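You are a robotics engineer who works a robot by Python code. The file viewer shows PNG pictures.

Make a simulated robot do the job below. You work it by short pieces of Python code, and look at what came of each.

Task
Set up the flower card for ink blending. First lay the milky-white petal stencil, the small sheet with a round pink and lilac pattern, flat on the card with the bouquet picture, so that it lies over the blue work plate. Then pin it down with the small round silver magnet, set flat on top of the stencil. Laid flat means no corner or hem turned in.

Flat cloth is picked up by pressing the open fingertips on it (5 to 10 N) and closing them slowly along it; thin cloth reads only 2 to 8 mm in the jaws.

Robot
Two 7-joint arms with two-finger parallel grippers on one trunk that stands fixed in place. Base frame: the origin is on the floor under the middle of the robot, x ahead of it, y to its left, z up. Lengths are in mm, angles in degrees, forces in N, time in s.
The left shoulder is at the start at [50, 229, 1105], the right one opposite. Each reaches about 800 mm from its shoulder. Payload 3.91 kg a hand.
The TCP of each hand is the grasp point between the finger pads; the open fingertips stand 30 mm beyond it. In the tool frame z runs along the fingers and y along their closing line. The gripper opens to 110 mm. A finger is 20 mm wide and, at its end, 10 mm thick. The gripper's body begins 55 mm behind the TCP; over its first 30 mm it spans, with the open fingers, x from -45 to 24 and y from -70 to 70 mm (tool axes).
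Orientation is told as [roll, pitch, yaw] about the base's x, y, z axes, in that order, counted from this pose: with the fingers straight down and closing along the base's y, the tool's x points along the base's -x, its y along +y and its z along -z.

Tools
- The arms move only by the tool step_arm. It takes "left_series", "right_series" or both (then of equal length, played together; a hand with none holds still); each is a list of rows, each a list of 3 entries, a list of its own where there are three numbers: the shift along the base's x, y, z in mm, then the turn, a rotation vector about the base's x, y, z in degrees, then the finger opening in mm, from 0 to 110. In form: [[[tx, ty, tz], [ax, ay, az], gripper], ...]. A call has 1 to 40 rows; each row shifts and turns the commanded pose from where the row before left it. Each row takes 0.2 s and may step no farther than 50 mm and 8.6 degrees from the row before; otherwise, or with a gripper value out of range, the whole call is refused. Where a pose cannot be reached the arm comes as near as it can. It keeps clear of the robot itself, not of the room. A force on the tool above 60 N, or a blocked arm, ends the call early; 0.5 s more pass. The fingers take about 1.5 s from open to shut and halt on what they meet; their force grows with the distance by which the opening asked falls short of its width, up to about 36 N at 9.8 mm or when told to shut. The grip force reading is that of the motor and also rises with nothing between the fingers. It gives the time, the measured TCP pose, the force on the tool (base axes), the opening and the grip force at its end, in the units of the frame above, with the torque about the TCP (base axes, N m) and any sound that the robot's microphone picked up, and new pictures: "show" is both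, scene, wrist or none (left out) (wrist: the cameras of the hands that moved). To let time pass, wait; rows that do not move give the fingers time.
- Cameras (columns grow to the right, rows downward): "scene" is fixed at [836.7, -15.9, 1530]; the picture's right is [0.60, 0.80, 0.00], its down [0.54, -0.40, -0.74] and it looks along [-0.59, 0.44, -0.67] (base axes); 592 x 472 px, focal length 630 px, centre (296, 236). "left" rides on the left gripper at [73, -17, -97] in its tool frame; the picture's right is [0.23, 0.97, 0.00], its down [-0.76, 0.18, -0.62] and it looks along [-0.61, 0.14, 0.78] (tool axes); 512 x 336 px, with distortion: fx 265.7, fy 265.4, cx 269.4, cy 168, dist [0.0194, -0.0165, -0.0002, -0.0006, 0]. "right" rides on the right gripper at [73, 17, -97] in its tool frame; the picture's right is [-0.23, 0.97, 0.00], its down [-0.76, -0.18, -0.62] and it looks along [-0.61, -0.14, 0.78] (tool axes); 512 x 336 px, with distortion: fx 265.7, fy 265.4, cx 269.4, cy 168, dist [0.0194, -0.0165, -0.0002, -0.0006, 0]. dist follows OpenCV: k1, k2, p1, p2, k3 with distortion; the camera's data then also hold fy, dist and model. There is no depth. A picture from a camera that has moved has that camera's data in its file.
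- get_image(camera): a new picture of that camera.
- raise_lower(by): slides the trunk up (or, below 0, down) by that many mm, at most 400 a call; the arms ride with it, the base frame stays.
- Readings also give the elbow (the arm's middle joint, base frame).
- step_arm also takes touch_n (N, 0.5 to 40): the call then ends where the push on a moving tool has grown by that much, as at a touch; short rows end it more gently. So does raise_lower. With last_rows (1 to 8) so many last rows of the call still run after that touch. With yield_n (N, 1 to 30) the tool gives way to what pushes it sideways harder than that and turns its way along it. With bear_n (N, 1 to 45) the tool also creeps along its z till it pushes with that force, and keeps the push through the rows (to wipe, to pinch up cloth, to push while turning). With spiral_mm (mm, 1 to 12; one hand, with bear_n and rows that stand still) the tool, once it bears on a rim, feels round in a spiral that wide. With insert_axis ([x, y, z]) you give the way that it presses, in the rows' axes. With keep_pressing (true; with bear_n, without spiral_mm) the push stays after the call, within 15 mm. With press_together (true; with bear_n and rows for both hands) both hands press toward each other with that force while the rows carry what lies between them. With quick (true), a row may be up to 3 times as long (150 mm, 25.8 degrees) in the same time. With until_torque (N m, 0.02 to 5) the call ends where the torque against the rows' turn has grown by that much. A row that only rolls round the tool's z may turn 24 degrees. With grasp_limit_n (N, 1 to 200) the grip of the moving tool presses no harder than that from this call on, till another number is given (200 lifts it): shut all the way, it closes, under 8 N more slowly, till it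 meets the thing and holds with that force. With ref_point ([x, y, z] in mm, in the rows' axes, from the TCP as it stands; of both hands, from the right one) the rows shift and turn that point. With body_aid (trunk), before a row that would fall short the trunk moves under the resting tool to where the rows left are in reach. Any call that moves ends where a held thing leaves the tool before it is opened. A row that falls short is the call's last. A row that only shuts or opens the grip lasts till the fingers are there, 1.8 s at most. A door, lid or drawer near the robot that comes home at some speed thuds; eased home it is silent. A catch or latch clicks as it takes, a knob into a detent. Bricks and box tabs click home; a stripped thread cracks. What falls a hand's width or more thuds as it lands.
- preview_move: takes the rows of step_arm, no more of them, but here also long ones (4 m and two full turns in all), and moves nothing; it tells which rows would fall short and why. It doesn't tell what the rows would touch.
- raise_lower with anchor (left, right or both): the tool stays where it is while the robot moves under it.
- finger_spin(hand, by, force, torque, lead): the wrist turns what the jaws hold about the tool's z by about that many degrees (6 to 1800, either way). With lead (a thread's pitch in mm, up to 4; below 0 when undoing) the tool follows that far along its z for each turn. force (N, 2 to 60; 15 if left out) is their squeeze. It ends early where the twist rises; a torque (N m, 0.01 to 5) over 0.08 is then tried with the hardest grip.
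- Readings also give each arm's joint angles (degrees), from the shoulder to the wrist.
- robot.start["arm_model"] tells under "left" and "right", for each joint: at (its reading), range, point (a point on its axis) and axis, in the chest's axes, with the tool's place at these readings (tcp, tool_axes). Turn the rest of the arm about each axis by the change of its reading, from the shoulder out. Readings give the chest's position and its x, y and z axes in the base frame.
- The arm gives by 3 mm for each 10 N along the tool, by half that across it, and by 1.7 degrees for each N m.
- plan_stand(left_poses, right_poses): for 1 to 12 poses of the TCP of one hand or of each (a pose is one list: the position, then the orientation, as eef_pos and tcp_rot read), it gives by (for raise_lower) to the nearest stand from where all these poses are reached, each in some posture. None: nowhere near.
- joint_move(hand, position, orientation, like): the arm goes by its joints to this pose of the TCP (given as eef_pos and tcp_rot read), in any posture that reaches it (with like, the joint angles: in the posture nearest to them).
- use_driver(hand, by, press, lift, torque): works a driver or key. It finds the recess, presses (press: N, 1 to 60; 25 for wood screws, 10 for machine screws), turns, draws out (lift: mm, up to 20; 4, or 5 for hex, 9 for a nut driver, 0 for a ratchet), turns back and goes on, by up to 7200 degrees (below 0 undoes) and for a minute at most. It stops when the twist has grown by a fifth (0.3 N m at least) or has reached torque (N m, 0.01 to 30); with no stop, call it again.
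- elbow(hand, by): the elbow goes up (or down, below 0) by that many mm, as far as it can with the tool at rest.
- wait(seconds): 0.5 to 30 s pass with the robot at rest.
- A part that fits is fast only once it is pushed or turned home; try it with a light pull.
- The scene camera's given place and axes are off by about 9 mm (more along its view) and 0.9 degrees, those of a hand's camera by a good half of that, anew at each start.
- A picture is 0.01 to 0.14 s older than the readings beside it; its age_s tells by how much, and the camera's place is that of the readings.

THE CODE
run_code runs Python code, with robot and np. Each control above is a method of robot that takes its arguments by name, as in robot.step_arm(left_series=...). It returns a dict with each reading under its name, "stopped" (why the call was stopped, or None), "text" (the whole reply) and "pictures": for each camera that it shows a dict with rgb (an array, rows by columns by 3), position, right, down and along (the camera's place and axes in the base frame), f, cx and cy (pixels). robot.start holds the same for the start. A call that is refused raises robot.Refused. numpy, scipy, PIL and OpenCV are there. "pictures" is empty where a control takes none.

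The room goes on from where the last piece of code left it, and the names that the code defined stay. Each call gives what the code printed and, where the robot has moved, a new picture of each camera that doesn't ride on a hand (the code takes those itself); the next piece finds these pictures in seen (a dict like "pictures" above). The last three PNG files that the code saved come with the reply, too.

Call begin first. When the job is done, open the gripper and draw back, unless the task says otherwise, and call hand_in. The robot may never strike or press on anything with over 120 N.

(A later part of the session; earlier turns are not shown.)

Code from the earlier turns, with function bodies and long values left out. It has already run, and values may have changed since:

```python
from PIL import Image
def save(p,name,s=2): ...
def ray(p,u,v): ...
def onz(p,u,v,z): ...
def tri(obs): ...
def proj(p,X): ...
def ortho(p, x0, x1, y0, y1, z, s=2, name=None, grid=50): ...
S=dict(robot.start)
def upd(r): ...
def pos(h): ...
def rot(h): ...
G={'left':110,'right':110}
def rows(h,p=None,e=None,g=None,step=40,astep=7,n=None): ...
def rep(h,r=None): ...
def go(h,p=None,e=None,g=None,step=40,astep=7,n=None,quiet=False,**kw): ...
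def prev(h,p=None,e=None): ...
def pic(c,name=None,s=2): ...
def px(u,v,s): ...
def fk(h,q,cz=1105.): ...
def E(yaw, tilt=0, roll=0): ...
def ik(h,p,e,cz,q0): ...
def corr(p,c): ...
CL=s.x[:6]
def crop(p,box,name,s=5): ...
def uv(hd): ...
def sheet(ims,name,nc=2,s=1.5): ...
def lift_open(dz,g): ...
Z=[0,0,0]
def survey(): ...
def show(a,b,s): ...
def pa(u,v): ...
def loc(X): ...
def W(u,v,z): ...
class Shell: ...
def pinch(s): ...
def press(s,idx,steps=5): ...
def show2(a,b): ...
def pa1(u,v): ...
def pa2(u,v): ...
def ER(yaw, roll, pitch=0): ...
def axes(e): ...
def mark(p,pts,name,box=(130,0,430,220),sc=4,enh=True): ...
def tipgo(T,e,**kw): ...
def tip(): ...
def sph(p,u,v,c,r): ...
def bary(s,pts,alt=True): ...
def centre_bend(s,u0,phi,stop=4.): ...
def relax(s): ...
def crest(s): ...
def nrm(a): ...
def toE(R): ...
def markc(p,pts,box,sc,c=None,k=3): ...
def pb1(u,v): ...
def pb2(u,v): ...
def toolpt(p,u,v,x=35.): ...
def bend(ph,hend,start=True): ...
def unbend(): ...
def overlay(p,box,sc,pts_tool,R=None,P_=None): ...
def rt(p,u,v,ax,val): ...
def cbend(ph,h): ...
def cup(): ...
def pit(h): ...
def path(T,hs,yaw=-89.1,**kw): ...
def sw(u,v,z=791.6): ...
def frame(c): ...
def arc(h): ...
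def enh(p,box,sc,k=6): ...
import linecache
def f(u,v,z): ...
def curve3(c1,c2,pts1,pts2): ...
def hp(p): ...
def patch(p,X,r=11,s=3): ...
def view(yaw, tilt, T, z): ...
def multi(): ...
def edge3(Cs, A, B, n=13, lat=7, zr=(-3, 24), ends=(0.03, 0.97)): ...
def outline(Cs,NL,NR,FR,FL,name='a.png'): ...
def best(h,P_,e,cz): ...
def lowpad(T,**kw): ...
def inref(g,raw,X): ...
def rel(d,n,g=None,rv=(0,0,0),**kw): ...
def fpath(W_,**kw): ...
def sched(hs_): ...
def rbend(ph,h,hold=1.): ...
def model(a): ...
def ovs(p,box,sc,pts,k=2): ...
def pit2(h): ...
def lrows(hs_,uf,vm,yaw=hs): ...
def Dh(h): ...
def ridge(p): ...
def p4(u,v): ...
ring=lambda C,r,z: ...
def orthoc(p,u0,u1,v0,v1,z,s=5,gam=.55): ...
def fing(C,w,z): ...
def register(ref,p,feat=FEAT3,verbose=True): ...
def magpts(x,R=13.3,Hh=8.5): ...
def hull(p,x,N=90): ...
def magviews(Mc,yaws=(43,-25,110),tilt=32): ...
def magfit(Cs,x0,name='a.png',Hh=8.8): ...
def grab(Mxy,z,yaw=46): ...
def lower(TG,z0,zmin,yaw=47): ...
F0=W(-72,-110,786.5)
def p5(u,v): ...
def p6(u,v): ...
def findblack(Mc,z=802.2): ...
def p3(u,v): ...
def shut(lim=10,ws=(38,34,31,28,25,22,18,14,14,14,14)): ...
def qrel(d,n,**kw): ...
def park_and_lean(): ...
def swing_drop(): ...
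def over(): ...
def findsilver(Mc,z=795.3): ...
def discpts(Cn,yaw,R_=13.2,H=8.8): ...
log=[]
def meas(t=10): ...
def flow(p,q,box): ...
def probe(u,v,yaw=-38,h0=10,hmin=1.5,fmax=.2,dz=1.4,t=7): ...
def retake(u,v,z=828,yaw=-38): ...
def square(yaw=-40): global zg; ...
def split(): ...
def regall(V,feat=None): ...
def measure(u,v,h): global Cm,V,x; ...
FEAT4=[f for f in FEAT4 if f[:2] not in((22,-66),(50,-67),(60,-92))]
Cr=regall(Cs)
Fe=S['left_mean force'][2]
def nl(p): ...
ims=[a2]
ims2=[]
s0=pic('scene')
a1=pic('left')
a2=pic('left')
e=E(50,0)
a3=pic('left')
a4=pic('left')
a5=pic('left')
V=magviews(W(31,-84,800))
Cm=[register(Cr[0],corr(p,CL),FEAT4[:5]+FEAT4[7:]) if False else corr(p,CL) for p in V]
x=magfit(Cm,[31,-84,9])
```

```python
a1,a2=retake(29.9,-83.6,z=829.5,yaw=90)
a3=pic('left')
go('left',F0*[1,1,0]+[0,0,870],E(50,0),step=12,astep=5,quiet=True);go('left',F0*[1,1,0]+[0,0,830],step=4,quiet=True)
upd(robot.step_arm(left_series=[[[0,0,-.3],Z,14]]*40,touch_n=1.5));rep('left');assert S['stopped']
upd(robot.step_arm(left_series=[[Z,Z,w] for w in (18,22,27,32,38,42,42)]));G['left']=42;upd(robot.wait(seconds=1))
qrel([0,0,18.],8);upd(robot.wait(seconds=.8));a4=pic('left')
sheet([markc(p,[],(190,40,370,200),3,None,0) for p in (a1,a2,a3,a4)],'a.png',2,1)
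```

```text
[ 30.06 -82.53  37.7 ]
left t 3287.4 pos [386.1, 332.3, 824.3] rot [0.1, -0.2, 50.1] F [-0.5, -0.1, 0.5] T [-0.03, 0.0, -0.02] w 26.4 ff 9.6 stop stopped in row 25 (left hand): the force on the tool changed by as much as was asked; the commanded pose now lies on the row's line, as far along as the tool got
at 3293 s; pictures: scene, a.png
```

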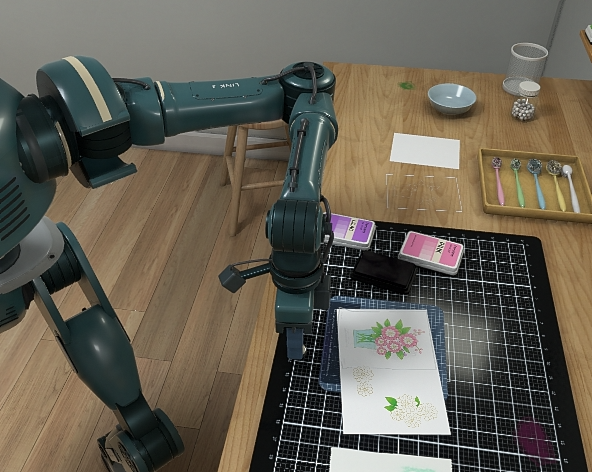

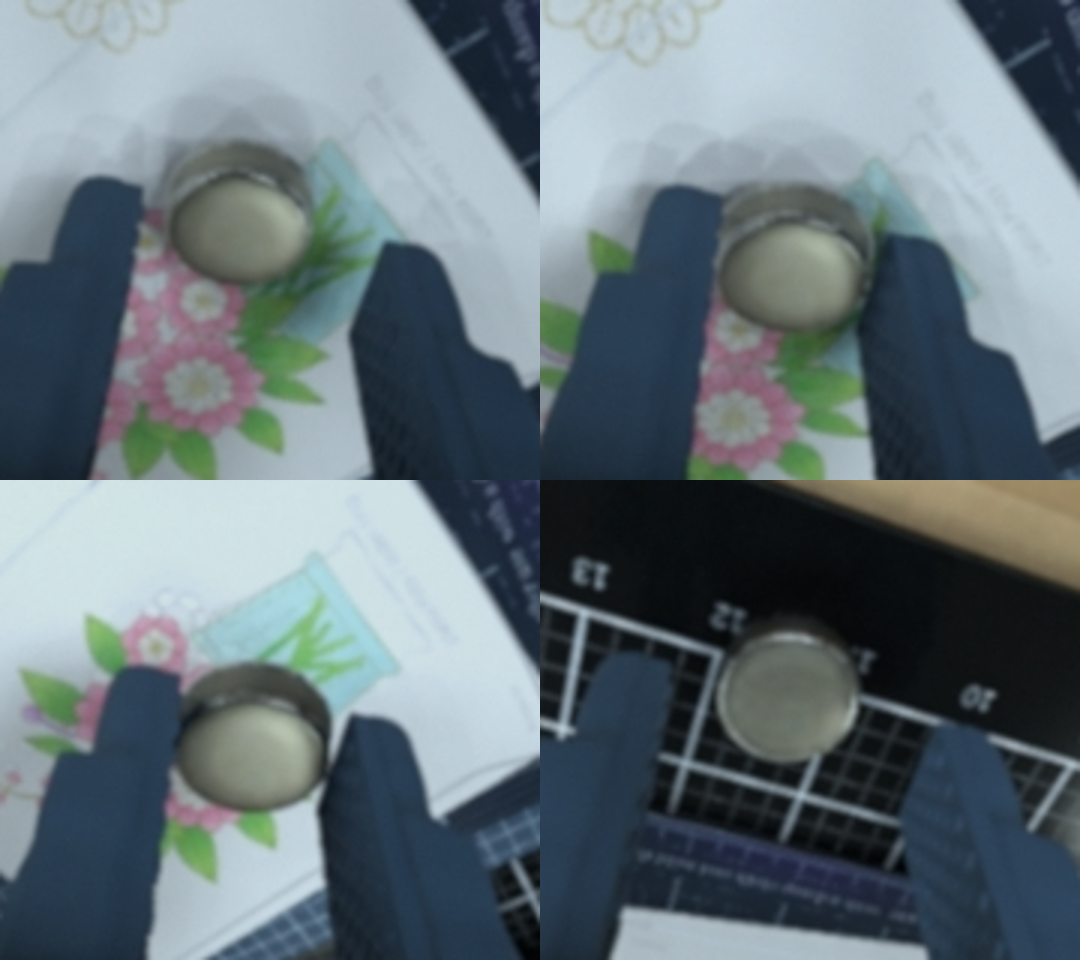

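```python
Mg,_=findsilver(F0);print(loc(Mg));qrel([0,0,30.],5)
# fingertips at sheet points (a=14,b=14) and (a=24,b=80)
def SW(a_,b_,z=0,NL=(-19.5,-21.),t=np.radians(9.)): return W(NL[0]+a_*np.cos(t)+b_*np.sin(t),NL[1]+a_*np.sin(t)-b_*np.cos(t),z)
A_,B_=SW(13,13),SW(25,80);dd=A_-B_;yw=np.degrees(np.arctan2(dd[1],dd[0]))-90;wv=float(np.linalg.norm(dd)-10);print(yw,wv)
e=E(yw,0);Mid=(A_+B_)/2
tipgo(Mid+[0,0,835],e,g=wv,step=12,astep=6,quiet=True);tipgo(Mid+[0,0,809],e,step=4,quiet=True);upd(robot.wait(seconds=1));a1=pic('left');s0=pic('scene')
upd(robot.step_arm(left_series=[[[0,0,-.8],Z,wv]]*14,touch_n=3));upd(robot.step_arm(left_series=[[[0,0,-.25],Z,wv]]*36,touch_n=3));print(S['stopped'],loc(tip()))
upd(robot.step_arm(left_series=[[Z,Z,wv]]*15,bear_n=5));rep('left');a2=pic('left')
qrel([0,0,14.],28);upd(robot.wait(seconds=1));a3=pic('left');qrel([0,0,40.],6);print(flow(s0,pic('scene'),(375,384,447,428)))
sheet([markc(p,[],(110,0,482,220),2,None,3) for p in (a1,a2,a3)],'c.png',2,1.15)
go('left',W(-10,-64,885),E(43,10),g=110,step=12,quiet=True)
Cs=multi();Cr=regall(Cs)
Image.fromarray(orthoc(Cr[0],-40,160,-145,25,792.5,5,1.3)).save('b.png')
Es=outline(Cr,(-20,-21),(-2,-125),(128,-105),(112,-1))
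```

```text
1501 [383.21 333.99 795.3 ]
[ -71.08 -108.69    3.7 ]
62.05426658020022 58.0661443009666
stopped in row 36 (left hand): the force on the tool changed by as much as was asked; the commanded pose now lies on the row's line, as far along as the tool got [  5.28 -65.02   0.8 ]
left t 3312.7 pos [409.8, 418.3, 821.1] rot [0.0, -0.3, 62.2] F [-1.3, 0.4, 4.2] T [0.02, -0.05, 0.04] w 58.0 ff 0.1 stop None
[-0.65 -0.27]
reg 12 [-0.21  0.16 -0.57 -0.05  0.35  0.  ] 0.16 0.86
reg 10 [-0.59 -0.74 -1.29 -0.39  0.   -0.03] 0.06 0.21
reg 13 [-2.33 -0.57 -0.47 -0.15  0.25  0.24] 0.18 1.2
front [-20. -24.] [  -3. -122.] z [19.0, 17.0, 14.5, 13.5, 12.5, 12.5, 13.5, 12.5, 12.0, 13.0, 13.5, 15.0, 17.5]
right [   2. -126.] [ 124. -104.] z [17.5, 13.0, 8.5, 8.0, 7.0, 6.5, 5.5, 4.5, 4.0, 3.5, 3.0, 2.5, 1.5]
left [-16. -22.] [108.   1.] z [13.5, 11.0, 8.5, 7.0, 6.5, 6.0, 4.0, 3.5, 3.0, 2.5, 2.5, 2.0, 0.5]
far [119.  -3.] [ 134. -101.] z [23.5, 23.5, 23.0, 22.5, 22.0, 21.5, 20.5, 20.0, 19.5, 18.5, 18.5, 18.0, 17.5]
at 3338 s; pictures: scene, c.png, b.png, a.png
```

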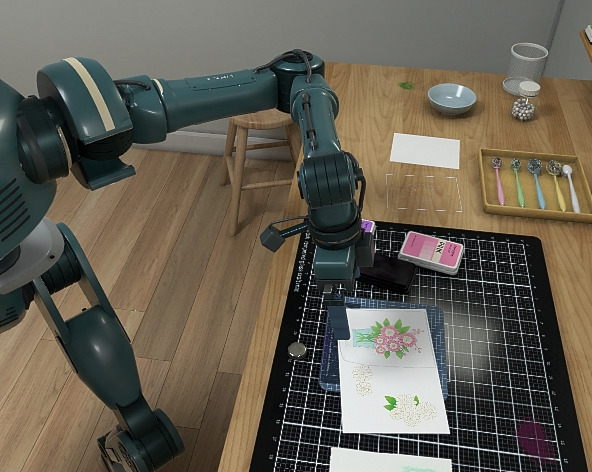

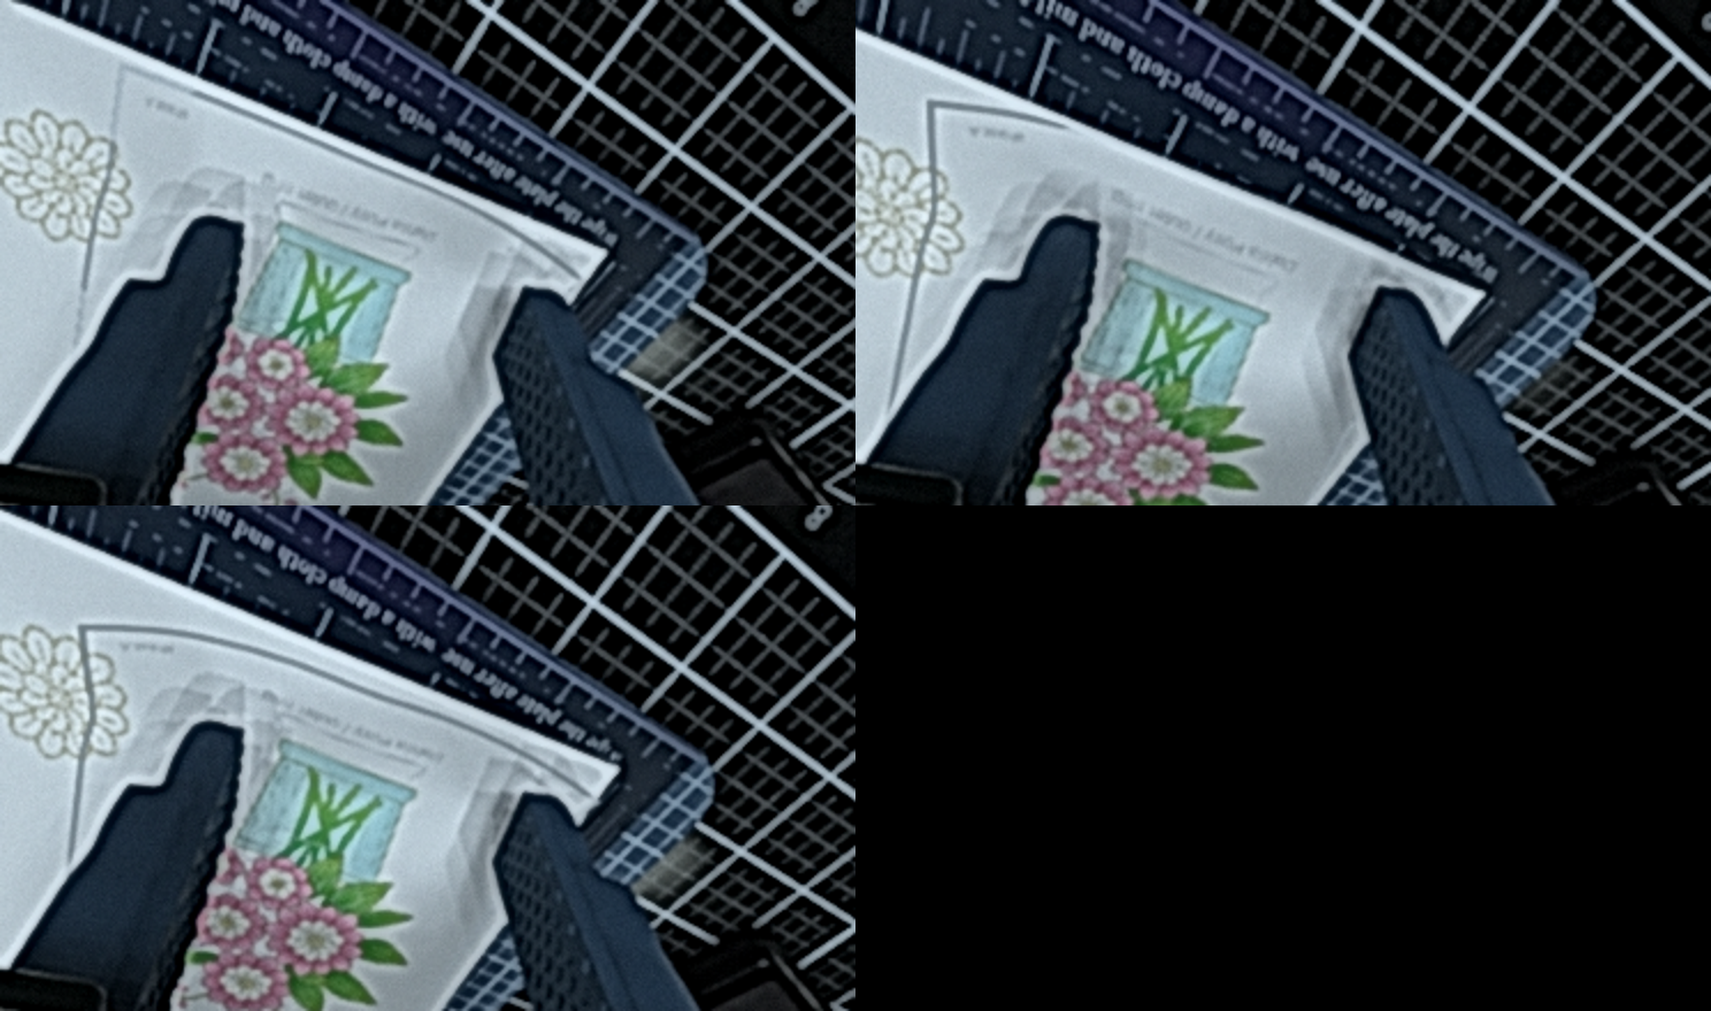

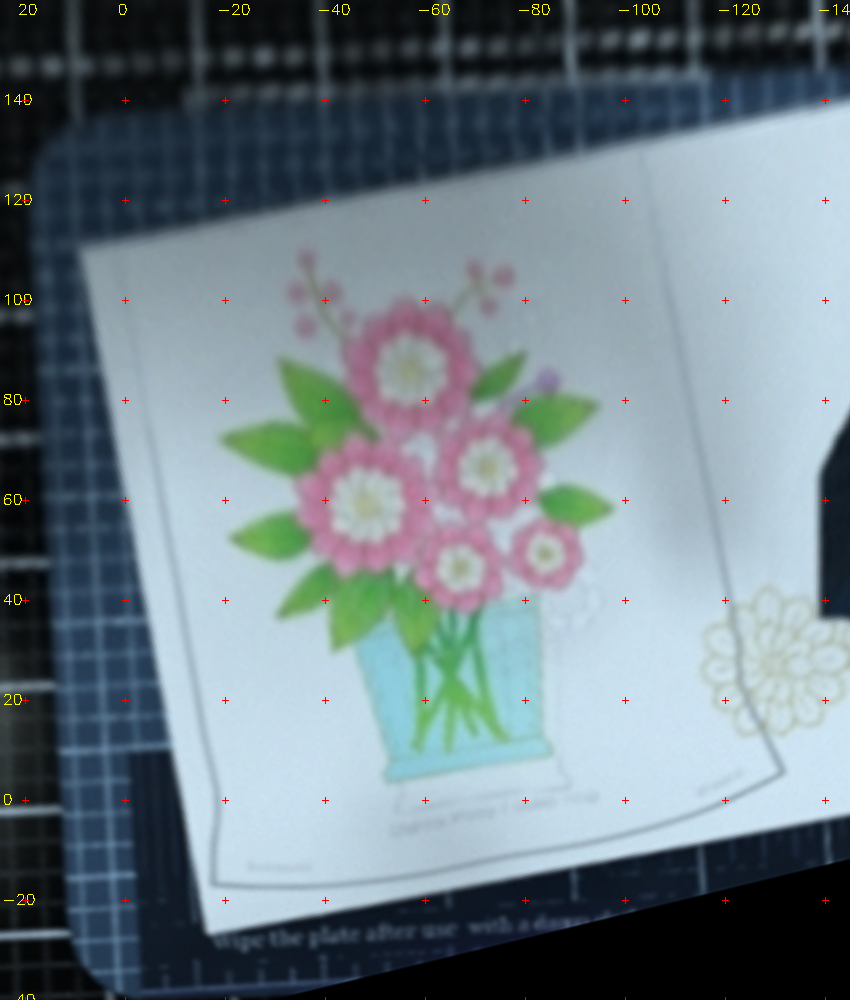

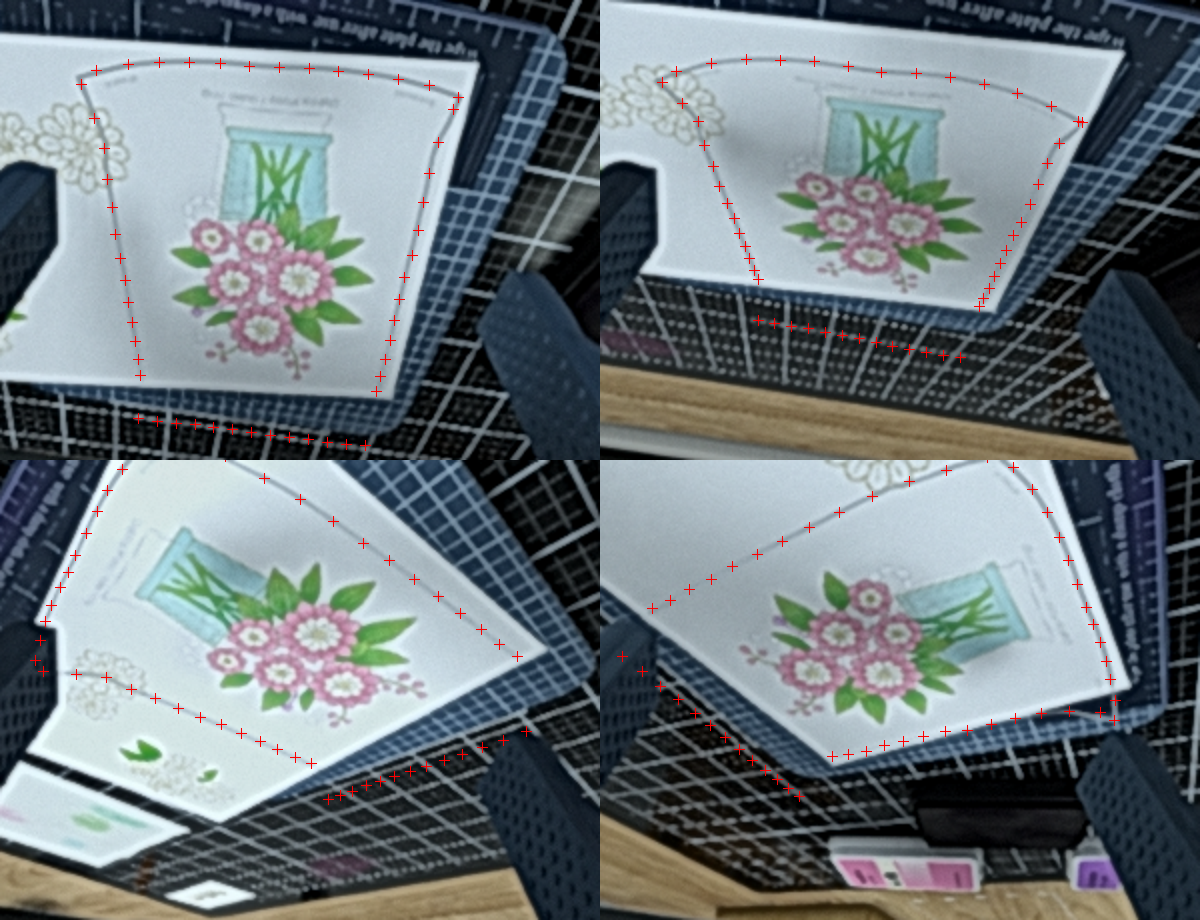

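```python
A_,B_=SW(7,7,0,(-21.,-21.),np.radians(10)),SW(7,99,0,(-21.,-21.),np.radians(10));dd=A_-B_;yw=np.degrees(np.arctan2(dd[1],dd[0]))-90;wv=float(np.linalg.norm(dd)-10);print(yw,wv)
e=E(yw,0);Mid=(A_+B_)/2
tipgo(Mid+[0,0,840],e,g=wv,step=12,astep=6,quiet=True);tipgo(Mid+[0,0,815],e,step=4,quiet=True);upd(robot.wait(seconds=1));ims=[pic('left')];s0=pic('scene')
for k in range(2):
    upd(robot.step_arm(left_series=[[[0,0,-.8],Z,wv]]*11,touch_n=3));print(S['stopped'],loc(tip()),S['left_force']);ims.append(pic('left'))
upd(robot.step_arm(left_series=[[[0,0,-.25],Z,wv]]*36,touch_n=2.5));print(S['stopped'],loc(tip()));ims.append(pic('left'))
qrel([0,0,18.],30);upd(robot.wait(seconds=1));ims.append(pic('left'));print(flow(s0,pic('scene'),(375,384,447,428)))
sheet([markc(p,[],(110,0,482,220),2,None,3) for p in ims],'a.png',2,1.15)
```

```text
52.900000000000006 82.00000000000001
None [ -4.56 -72.48  14.7 ] [-0.1, 0.3, 0.5]
None [ -2.46 -70.02   7.7 ] [-0.8, 0.6, -0.5]
stopped in row 33 (left hand): the force on the tool changed by as much as was asked; the commanded pose now lies on the row's line, as far along as the tool got [ -4.27 -70.7    1.6 ]
[0.17 0.69]
at 3362 s; pictures: scene, a.png
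```

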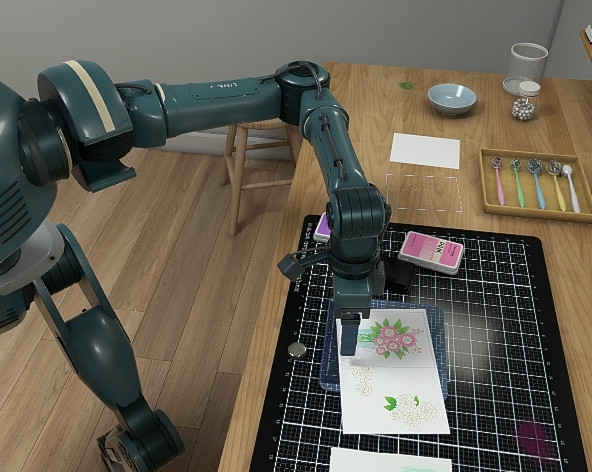

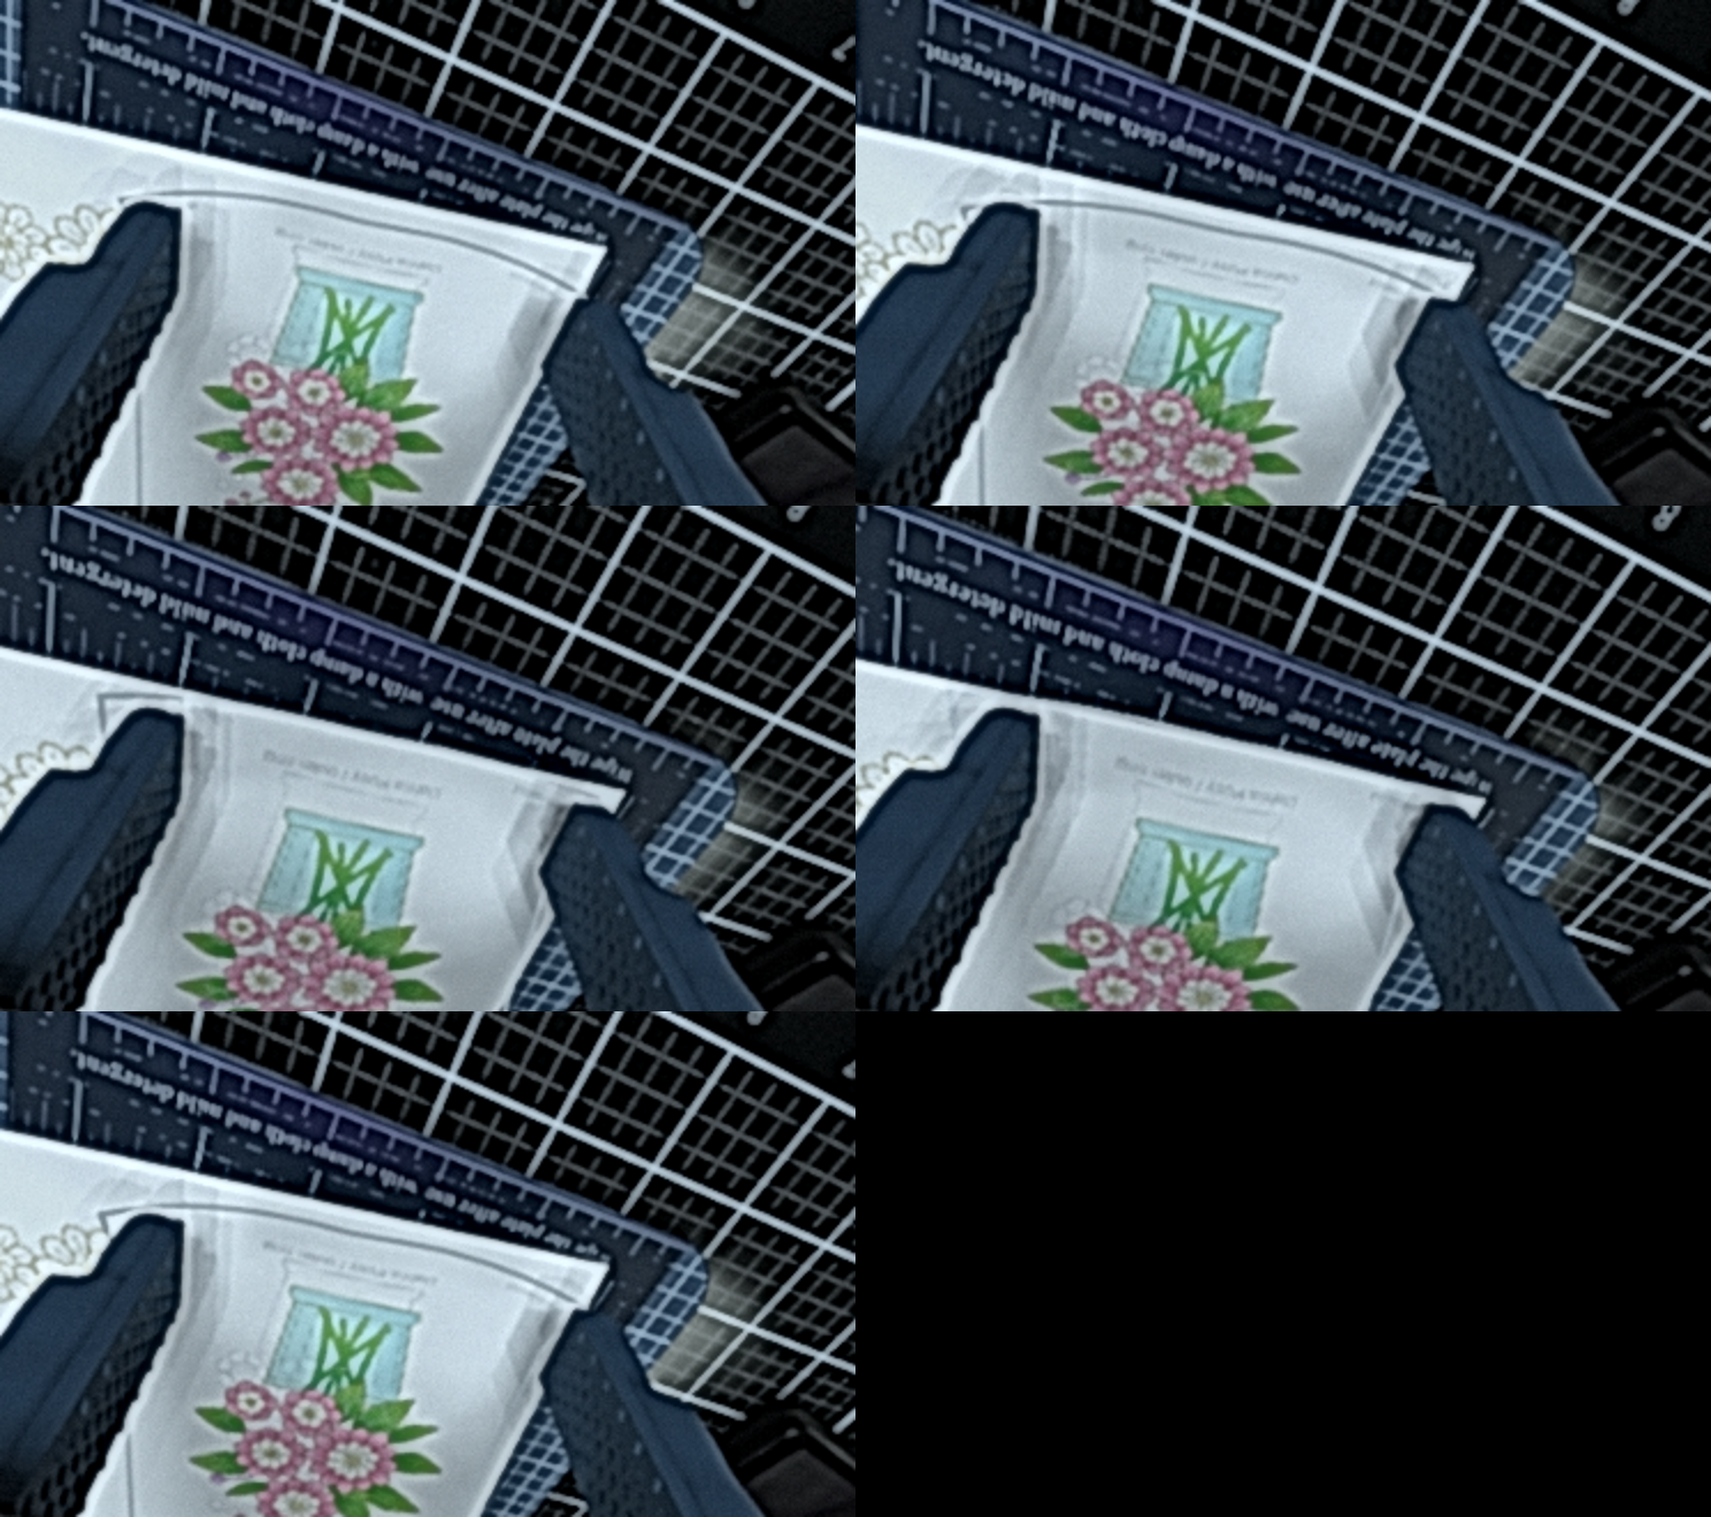

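```python
ks=sorted([k for k in linecache.cache if str(k).startswith('code')],key=lambda k:int(k[4:]));print(len(ks),ks[:3],ks[-3:])
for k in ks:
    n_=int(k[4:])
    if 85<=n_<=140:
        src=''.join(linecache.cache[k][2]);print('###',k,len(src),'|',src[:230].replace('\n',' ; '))
```

```text
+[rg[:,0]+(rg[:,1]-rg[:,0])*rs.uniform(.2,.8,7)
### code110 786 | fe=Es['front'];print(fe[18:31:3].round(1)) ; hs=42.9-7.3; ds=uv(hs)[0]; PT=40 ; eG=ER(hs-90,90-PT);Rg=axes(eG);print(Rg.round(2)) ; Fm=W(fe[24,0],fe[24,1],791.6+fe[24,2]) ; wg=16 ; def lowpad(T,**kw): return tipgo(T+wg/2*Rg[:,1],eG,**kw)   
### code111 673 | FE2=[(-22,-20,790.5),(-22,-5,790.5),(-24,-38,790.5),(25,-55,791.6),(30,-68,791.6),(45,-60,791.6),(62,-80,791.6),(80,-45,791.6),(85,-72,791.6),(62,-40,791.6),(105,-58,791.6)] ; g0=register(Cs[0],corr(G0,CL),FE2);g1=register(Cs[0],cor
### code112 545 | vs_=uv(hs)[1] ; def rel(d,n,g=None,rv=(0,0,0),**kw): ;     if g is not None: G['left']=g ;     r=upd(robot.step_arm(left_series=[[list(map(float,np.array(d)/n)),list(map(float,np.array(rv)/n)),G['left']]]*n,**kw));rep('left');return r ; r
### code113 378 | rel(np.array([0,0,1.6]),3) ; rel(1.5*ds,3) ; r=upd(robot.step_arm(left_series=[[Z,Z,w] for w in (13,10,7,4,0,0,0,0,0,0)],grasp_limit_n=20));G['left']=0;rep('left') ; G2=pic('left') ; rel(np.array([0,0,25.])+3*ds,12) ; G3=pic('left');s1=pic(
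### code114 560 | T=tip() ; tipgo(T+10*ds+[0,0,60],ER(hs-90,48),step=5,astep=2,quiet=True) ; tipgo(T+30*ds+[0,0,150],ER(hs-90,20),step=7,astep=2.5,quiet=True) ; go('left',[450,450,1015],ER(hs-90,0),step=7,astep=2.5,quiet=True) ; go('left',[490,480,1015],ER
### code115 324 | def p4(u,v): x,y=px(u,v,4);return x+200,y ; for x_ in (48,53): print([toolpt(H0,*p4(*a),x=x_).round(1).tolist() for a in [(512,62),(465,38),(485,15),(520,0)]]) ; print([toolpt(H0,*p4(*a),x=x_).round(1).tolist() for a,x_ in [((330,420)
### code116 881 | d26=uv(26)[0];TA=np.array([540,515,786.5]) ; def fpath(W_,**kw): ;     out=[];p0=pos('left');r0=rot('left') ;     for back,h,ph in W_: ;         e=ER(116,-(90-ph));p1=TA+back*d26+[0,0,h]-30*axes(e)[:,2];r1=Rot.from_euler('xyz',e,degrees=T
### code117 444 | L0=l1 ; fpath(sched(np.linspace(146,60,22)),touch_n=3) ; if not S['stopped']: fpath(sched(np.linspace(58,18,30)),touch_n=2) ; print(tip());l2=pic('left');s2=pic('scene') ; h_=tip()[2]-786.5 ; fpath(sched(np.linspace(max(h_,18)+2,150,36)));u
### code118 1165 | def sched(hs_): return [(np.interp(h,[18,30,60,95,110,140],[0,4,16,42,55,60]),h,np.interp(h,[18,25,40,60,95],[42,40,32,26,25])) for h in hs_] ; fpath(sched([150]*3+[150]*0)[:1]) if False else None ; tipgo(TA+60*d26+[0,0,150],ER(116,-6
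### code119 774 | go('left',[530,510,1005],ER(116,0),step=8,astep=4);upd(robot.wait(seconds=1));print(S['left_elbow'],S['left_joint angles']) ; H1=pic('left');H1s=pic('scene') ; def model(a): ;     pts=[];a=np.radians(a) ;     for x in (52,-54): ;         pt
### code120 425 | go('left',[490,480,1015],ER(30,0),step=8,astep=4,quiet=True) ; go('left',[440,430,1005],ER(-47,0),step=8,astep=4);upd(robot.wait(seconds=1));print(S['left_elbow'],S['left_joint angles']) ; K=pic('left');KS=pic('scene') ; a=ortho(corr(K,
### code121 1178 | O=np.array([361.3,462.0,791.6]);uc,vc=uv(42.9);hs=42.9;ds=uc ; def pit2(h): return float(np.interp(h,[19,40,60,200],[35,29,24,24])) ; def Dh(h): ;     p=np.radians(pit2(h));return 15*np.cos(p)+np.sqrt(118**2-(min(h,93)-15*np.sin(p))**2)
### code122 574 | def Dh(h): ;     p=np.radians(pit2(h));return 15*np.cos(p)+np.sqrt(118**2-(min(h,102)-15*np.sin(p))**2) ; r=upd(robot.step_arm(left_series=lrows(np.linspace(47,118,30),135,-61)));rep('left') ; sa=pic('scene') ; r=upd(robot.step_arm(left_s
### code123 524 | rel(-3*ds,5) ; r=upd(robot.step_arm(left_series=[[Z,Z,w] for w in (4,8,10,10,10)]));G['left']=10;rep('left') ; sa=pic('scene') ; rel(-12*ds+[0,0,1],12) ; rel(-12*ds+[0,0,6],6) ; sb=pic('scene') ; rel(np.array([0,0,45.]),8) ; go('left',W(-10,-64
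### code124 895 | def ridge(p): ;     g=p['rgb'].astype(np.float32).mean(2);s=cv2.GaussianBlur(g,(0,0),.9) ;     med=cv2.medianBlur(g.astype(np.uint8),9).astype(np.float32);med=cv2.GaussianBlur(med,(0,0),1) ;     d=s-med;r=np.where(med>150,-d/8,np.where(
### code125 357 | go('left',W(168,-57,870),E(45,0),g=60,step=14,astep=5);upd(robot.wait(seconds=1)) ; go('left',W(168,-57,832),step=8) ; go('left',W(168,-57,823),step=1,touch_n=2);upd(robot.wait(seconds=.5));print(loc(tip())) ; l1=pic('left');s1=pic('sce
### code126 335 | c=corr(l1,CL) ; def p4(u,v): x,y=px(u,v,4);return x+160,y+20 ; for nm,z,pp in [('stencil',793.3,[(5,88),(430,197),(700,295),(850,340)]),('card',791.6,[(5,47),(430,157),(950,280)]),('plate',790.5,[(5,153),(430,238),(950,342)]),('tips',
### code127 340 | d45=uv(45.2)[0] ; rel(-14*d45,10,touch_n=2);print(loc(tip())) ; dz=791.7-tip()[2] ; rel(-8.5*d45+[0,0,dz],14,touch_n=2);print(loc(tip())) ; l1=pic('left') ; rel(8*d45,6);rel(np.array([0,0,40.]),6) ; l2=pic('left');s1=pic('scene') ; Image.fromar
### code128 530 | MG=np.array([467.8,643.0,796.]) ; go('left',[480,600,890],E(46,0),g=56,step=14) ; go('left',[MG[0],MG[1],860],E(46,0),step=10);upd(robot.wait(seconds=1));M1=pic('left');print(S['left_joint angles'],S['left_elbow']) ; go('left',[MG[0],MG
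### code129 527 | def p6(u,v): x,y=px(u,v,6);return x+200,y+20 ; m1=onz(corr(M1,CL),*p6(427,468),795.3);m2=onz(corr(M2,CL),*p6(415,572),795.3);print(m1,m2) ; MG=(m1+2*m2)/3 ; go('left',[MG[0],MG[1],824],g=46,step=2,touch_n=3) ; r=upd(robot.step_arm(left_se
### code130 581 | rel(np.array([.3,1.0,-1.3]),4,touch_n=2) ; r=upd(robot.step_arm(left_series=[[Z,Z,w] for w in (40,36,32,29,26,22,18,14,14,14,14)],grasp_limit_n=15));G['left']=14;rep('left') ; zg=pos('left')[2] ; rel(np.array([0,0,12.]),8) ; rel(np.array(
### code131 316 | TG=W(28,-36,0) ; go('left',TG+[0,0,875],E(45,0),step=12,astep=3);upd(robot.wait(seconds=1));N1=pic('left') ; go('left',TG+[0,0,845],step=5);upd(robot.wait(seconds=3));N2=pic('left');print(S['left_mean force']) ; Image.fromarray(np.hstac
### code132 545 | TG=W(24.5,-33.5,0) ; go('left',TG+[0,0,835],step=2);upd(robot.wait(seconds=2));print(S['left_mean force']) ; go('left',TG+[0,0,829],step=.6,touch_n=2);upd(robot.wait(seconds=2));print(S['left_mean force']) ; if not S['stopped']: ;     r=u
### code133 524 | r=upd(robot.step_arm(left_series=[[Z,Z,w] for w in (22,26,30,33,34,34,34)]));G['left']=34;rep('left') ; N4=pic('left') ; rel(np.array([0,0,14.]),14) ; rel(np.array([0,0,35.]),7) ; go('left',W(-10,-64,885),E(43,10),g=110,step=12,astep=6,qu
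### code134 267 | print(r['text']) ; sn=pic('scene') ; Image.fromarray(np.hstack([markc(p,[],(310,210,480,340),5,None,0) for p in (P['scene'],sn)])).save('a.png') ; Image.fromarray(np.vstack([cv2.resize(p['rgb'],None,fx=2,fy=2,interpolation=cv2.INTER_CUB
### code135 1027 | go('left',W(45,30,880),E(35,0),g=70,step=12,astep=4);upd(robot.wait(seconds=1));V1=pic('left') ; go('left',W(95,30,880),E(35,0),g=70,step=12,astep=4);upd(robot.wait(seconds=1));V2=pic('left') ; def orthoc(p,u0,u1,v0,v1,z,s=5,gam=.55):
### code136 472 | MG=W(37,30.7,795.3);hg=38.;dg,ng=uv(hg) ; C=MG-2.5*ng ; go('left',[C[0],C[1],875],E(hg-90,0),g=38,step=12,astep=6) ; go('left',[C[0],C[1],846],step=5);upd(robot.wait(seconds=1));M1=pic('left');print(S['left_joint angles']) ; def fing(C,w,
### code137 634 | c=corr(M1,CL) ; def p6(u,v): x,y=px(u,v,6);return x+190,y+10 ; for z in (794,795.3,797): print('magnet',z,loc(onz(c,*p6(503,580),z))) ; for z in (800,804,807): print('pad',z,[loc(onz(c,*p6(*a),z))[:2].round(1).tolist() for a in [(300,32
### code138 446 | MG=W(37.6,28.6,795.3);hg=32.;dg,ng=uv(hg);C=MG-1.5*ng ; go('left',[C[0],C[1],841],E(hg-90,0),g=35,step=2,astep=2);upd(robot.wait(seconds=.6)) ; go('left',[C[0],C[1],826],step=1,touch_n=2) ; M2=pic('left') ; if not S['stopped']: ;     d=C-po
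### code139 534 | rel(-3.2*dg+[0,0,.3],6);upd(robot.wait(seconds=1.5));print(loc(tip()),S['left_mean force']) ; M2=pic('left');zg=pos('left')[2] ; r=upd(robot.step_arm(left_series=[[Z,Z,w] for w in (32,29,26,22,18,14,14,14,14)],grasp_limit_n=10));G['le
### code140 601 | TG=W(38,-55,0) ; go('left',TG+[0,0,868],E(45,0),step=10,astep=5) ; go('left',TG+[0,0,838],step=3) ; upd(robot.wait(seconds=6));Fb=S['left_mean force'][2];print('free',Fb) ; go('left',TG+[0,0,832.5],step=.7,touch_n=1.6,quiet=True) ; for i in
at 3362 s; pictures: none, as the robot has not moved
```

```python
NLc=(-21.,-21.);tt=np.radians(10)
A_,B_=SW(14,38,0,NLc,tt),SW(12,99,0,NLc,tt);dd=A_-B_;yw=np.degrees(np.arctan2(dd[1],dd[0]))-90;wv=float(round(np.linalg.norm(dd)-10));print(yw,wv)
e=E(yw,0);Mid=(A_+B_)/2;xh=uv(yw)[0];cu=uv(yw)[1]
tipgo(Mid+[0,0,818],e,g=wv,step=3,quiet=True);upd(robot.wait(seconds=1));ims=[pic('left')];s0=pic('scene')
upd(robot.step_arm(left_series=[[[0,0,-.9],Z,wv]]*22,touch_n=3));print(S['stopped'],loc(tip()))
upd(robot.step_arm(left_series=[[[0,0,-.25],Z,wv]]*40,touch_n=2.5));print(S['stopped'],loc(tip()))
upd(robot.step_arm(left_series=[[Z,Z,wv]]*10,bear_n=8,keep_pressing=True));ims.append(pic('left'));split()
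sheet([markc(p,[],(110,0,482,220),2,None,3) for p in ims],'a.png',2,1.15)
```

```text
51.02212255271459 51.0
None [  3.26 -85.77   5.4 ]
stopped in row 36 (left hand): the force on the tool changed by as much as was asked; the commanded pose now lies on the row's line, as far along as the tool got [  3.65 -86.73   0.4 ]
roll 0.1 z -1.2 F [-1.16  0.09  8.18] T 0.037 A,B 3.46 4.72
at 3382 s; pictures: scene, a.png
```

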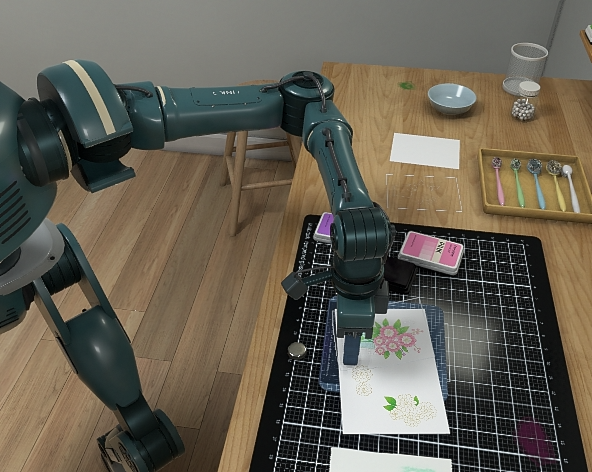

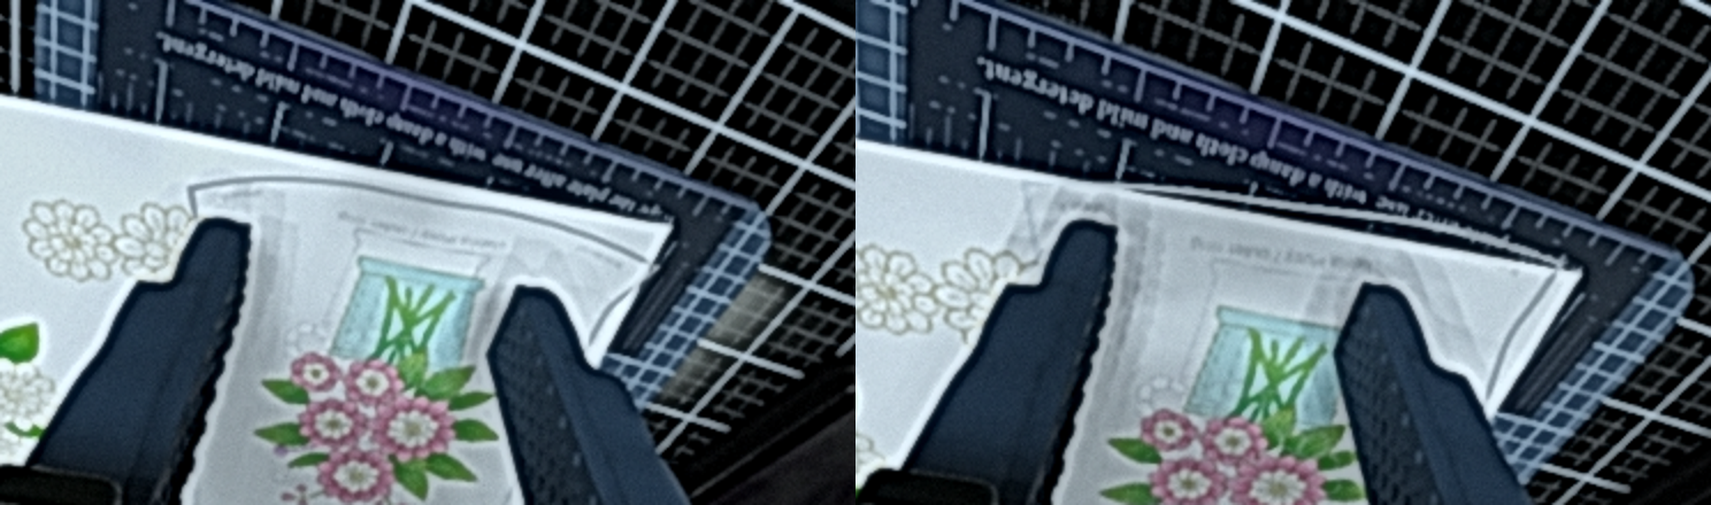

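```python
b0=pic('scene')
upd(robot.step_arm(left_series=[[Z,Z,wv]]+[[Z,Z,wv-3.5]]*6,bear_n=8,keep_pressing=True));G['left']=wv-3.5;rep('left');ims.append(pic('left'));b1=pic('scene')
sheet([markc(p,[],(110,0,482,220),2,None,3) for p in ims[1:]],'a.png',2,1.15)
sheet([markc(p,[],(320,270,470,400),6,None,3) for p in (b0,b1)],'b.png',2,1)
```

```text
left t 3383.5 pos [422.8, 401.4, 820.4] rot [0.1, -0.2, 51.2] F [-1.6, 0.2, 7.8] T [-0.02, 0.03, -0.03] w 48.4 ff 2.2 stop None
at 3384 s; pictures: scene, a.png, b.png
```

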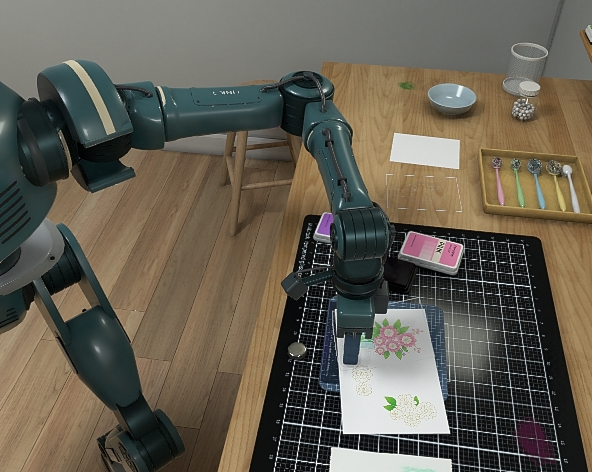

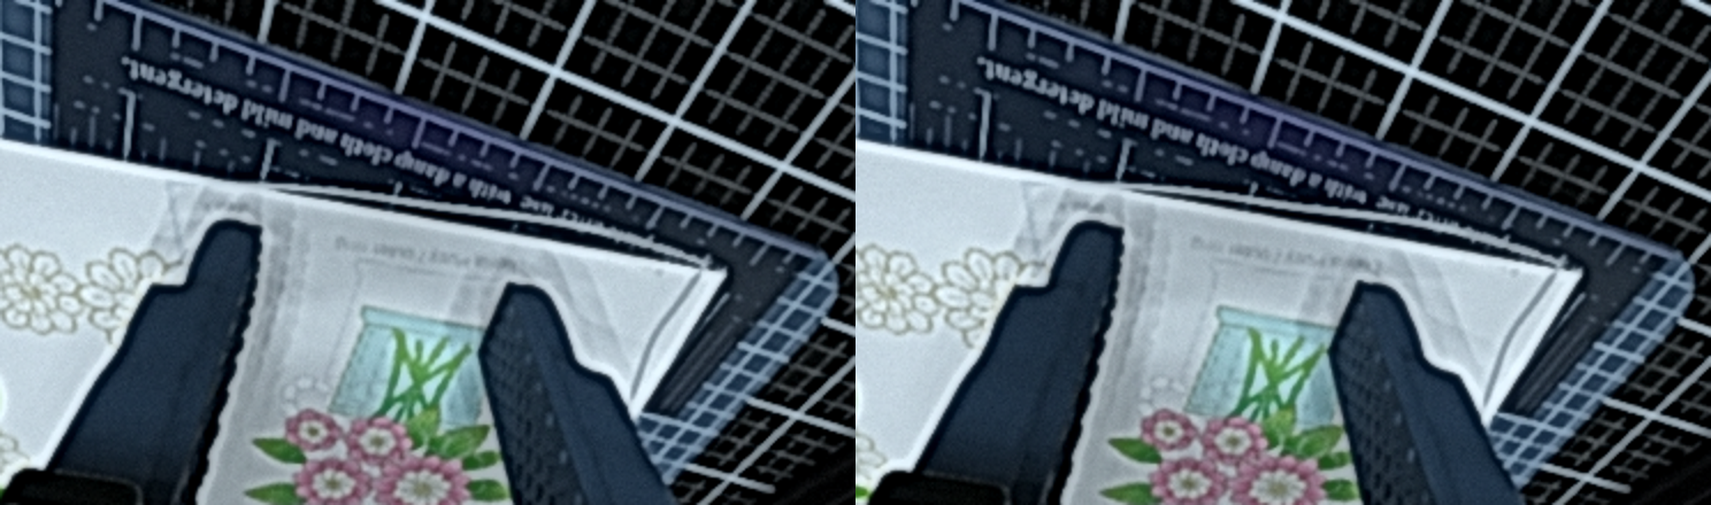

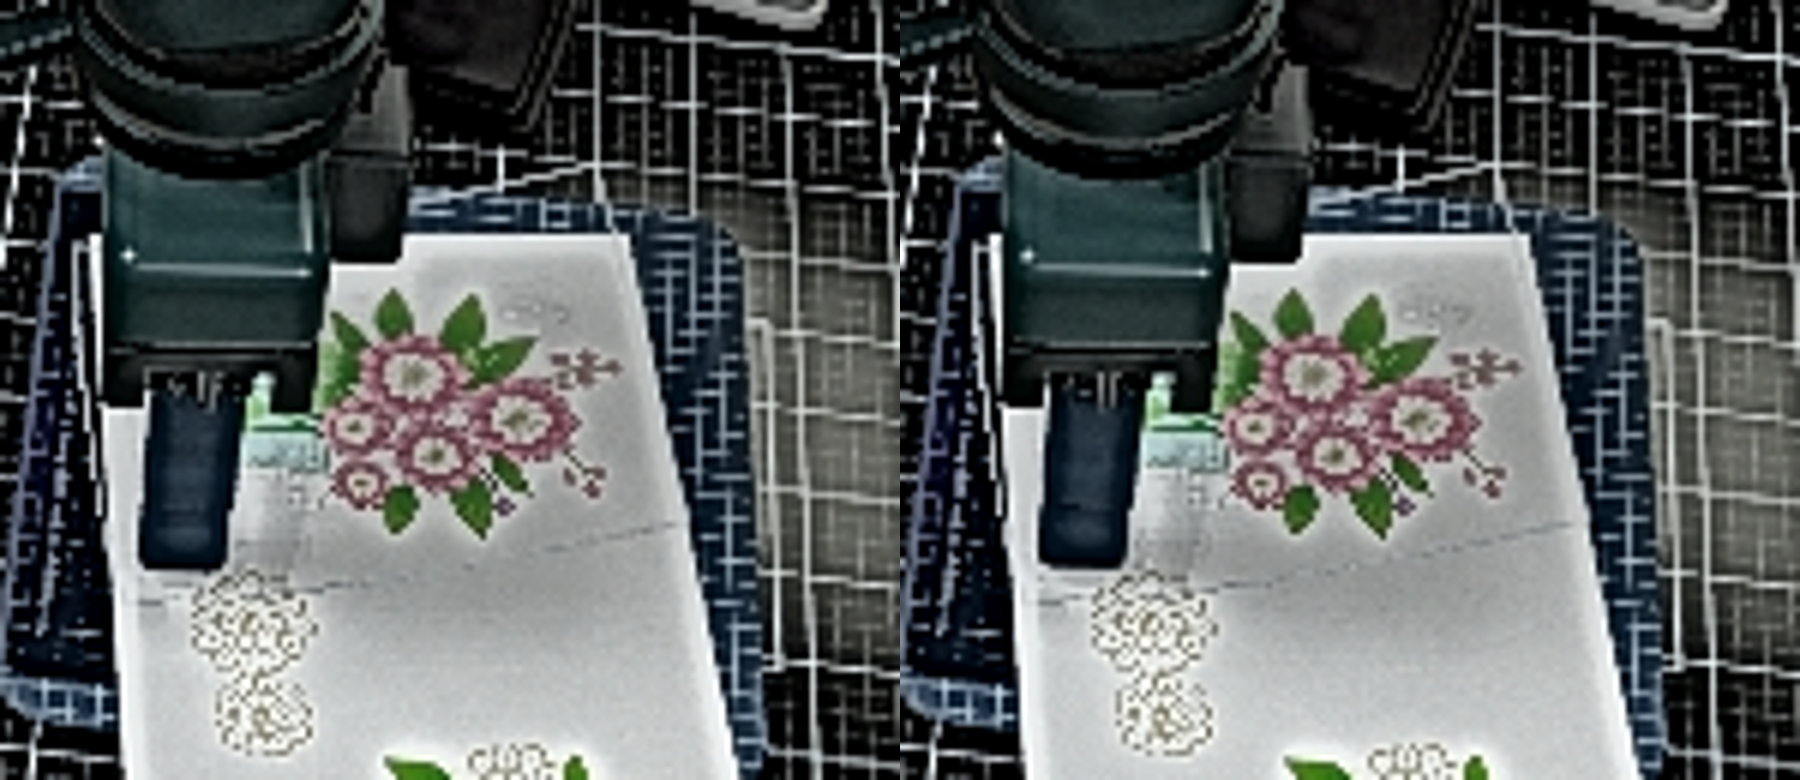

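```python
w0=G['left']
upd(robot.step_arm(left_series=[[Z,Z,w0]]+[[Z,Z,w0-3.2]]*6,bear_n=8,keep_pressing=True,grasp_limit_n=20));G['left']=w0-3.2;rep('left');ims.append(pic('left'));b2=pic('scene')
sheet([markc(p,[],(110,0,482,220),2,None,3) for p in ims[-2:]],'a.png',2,1.15)
sheet([markc(p,[],(320,270,470,400),6,None,3) for p in (b1,b2)],'b.png',2,1)
```

```text
left t 3385.5 pos [422.8, 401.5, 820.5] rot [-0.1, -0.2, 51.0] F [-1.4, 0.7, 8.5] T [0.02, 0.03, 0.01] w 44.9 ff 2.4 stop None
at 3386 s; pictures: scene, a.png, b.png
```

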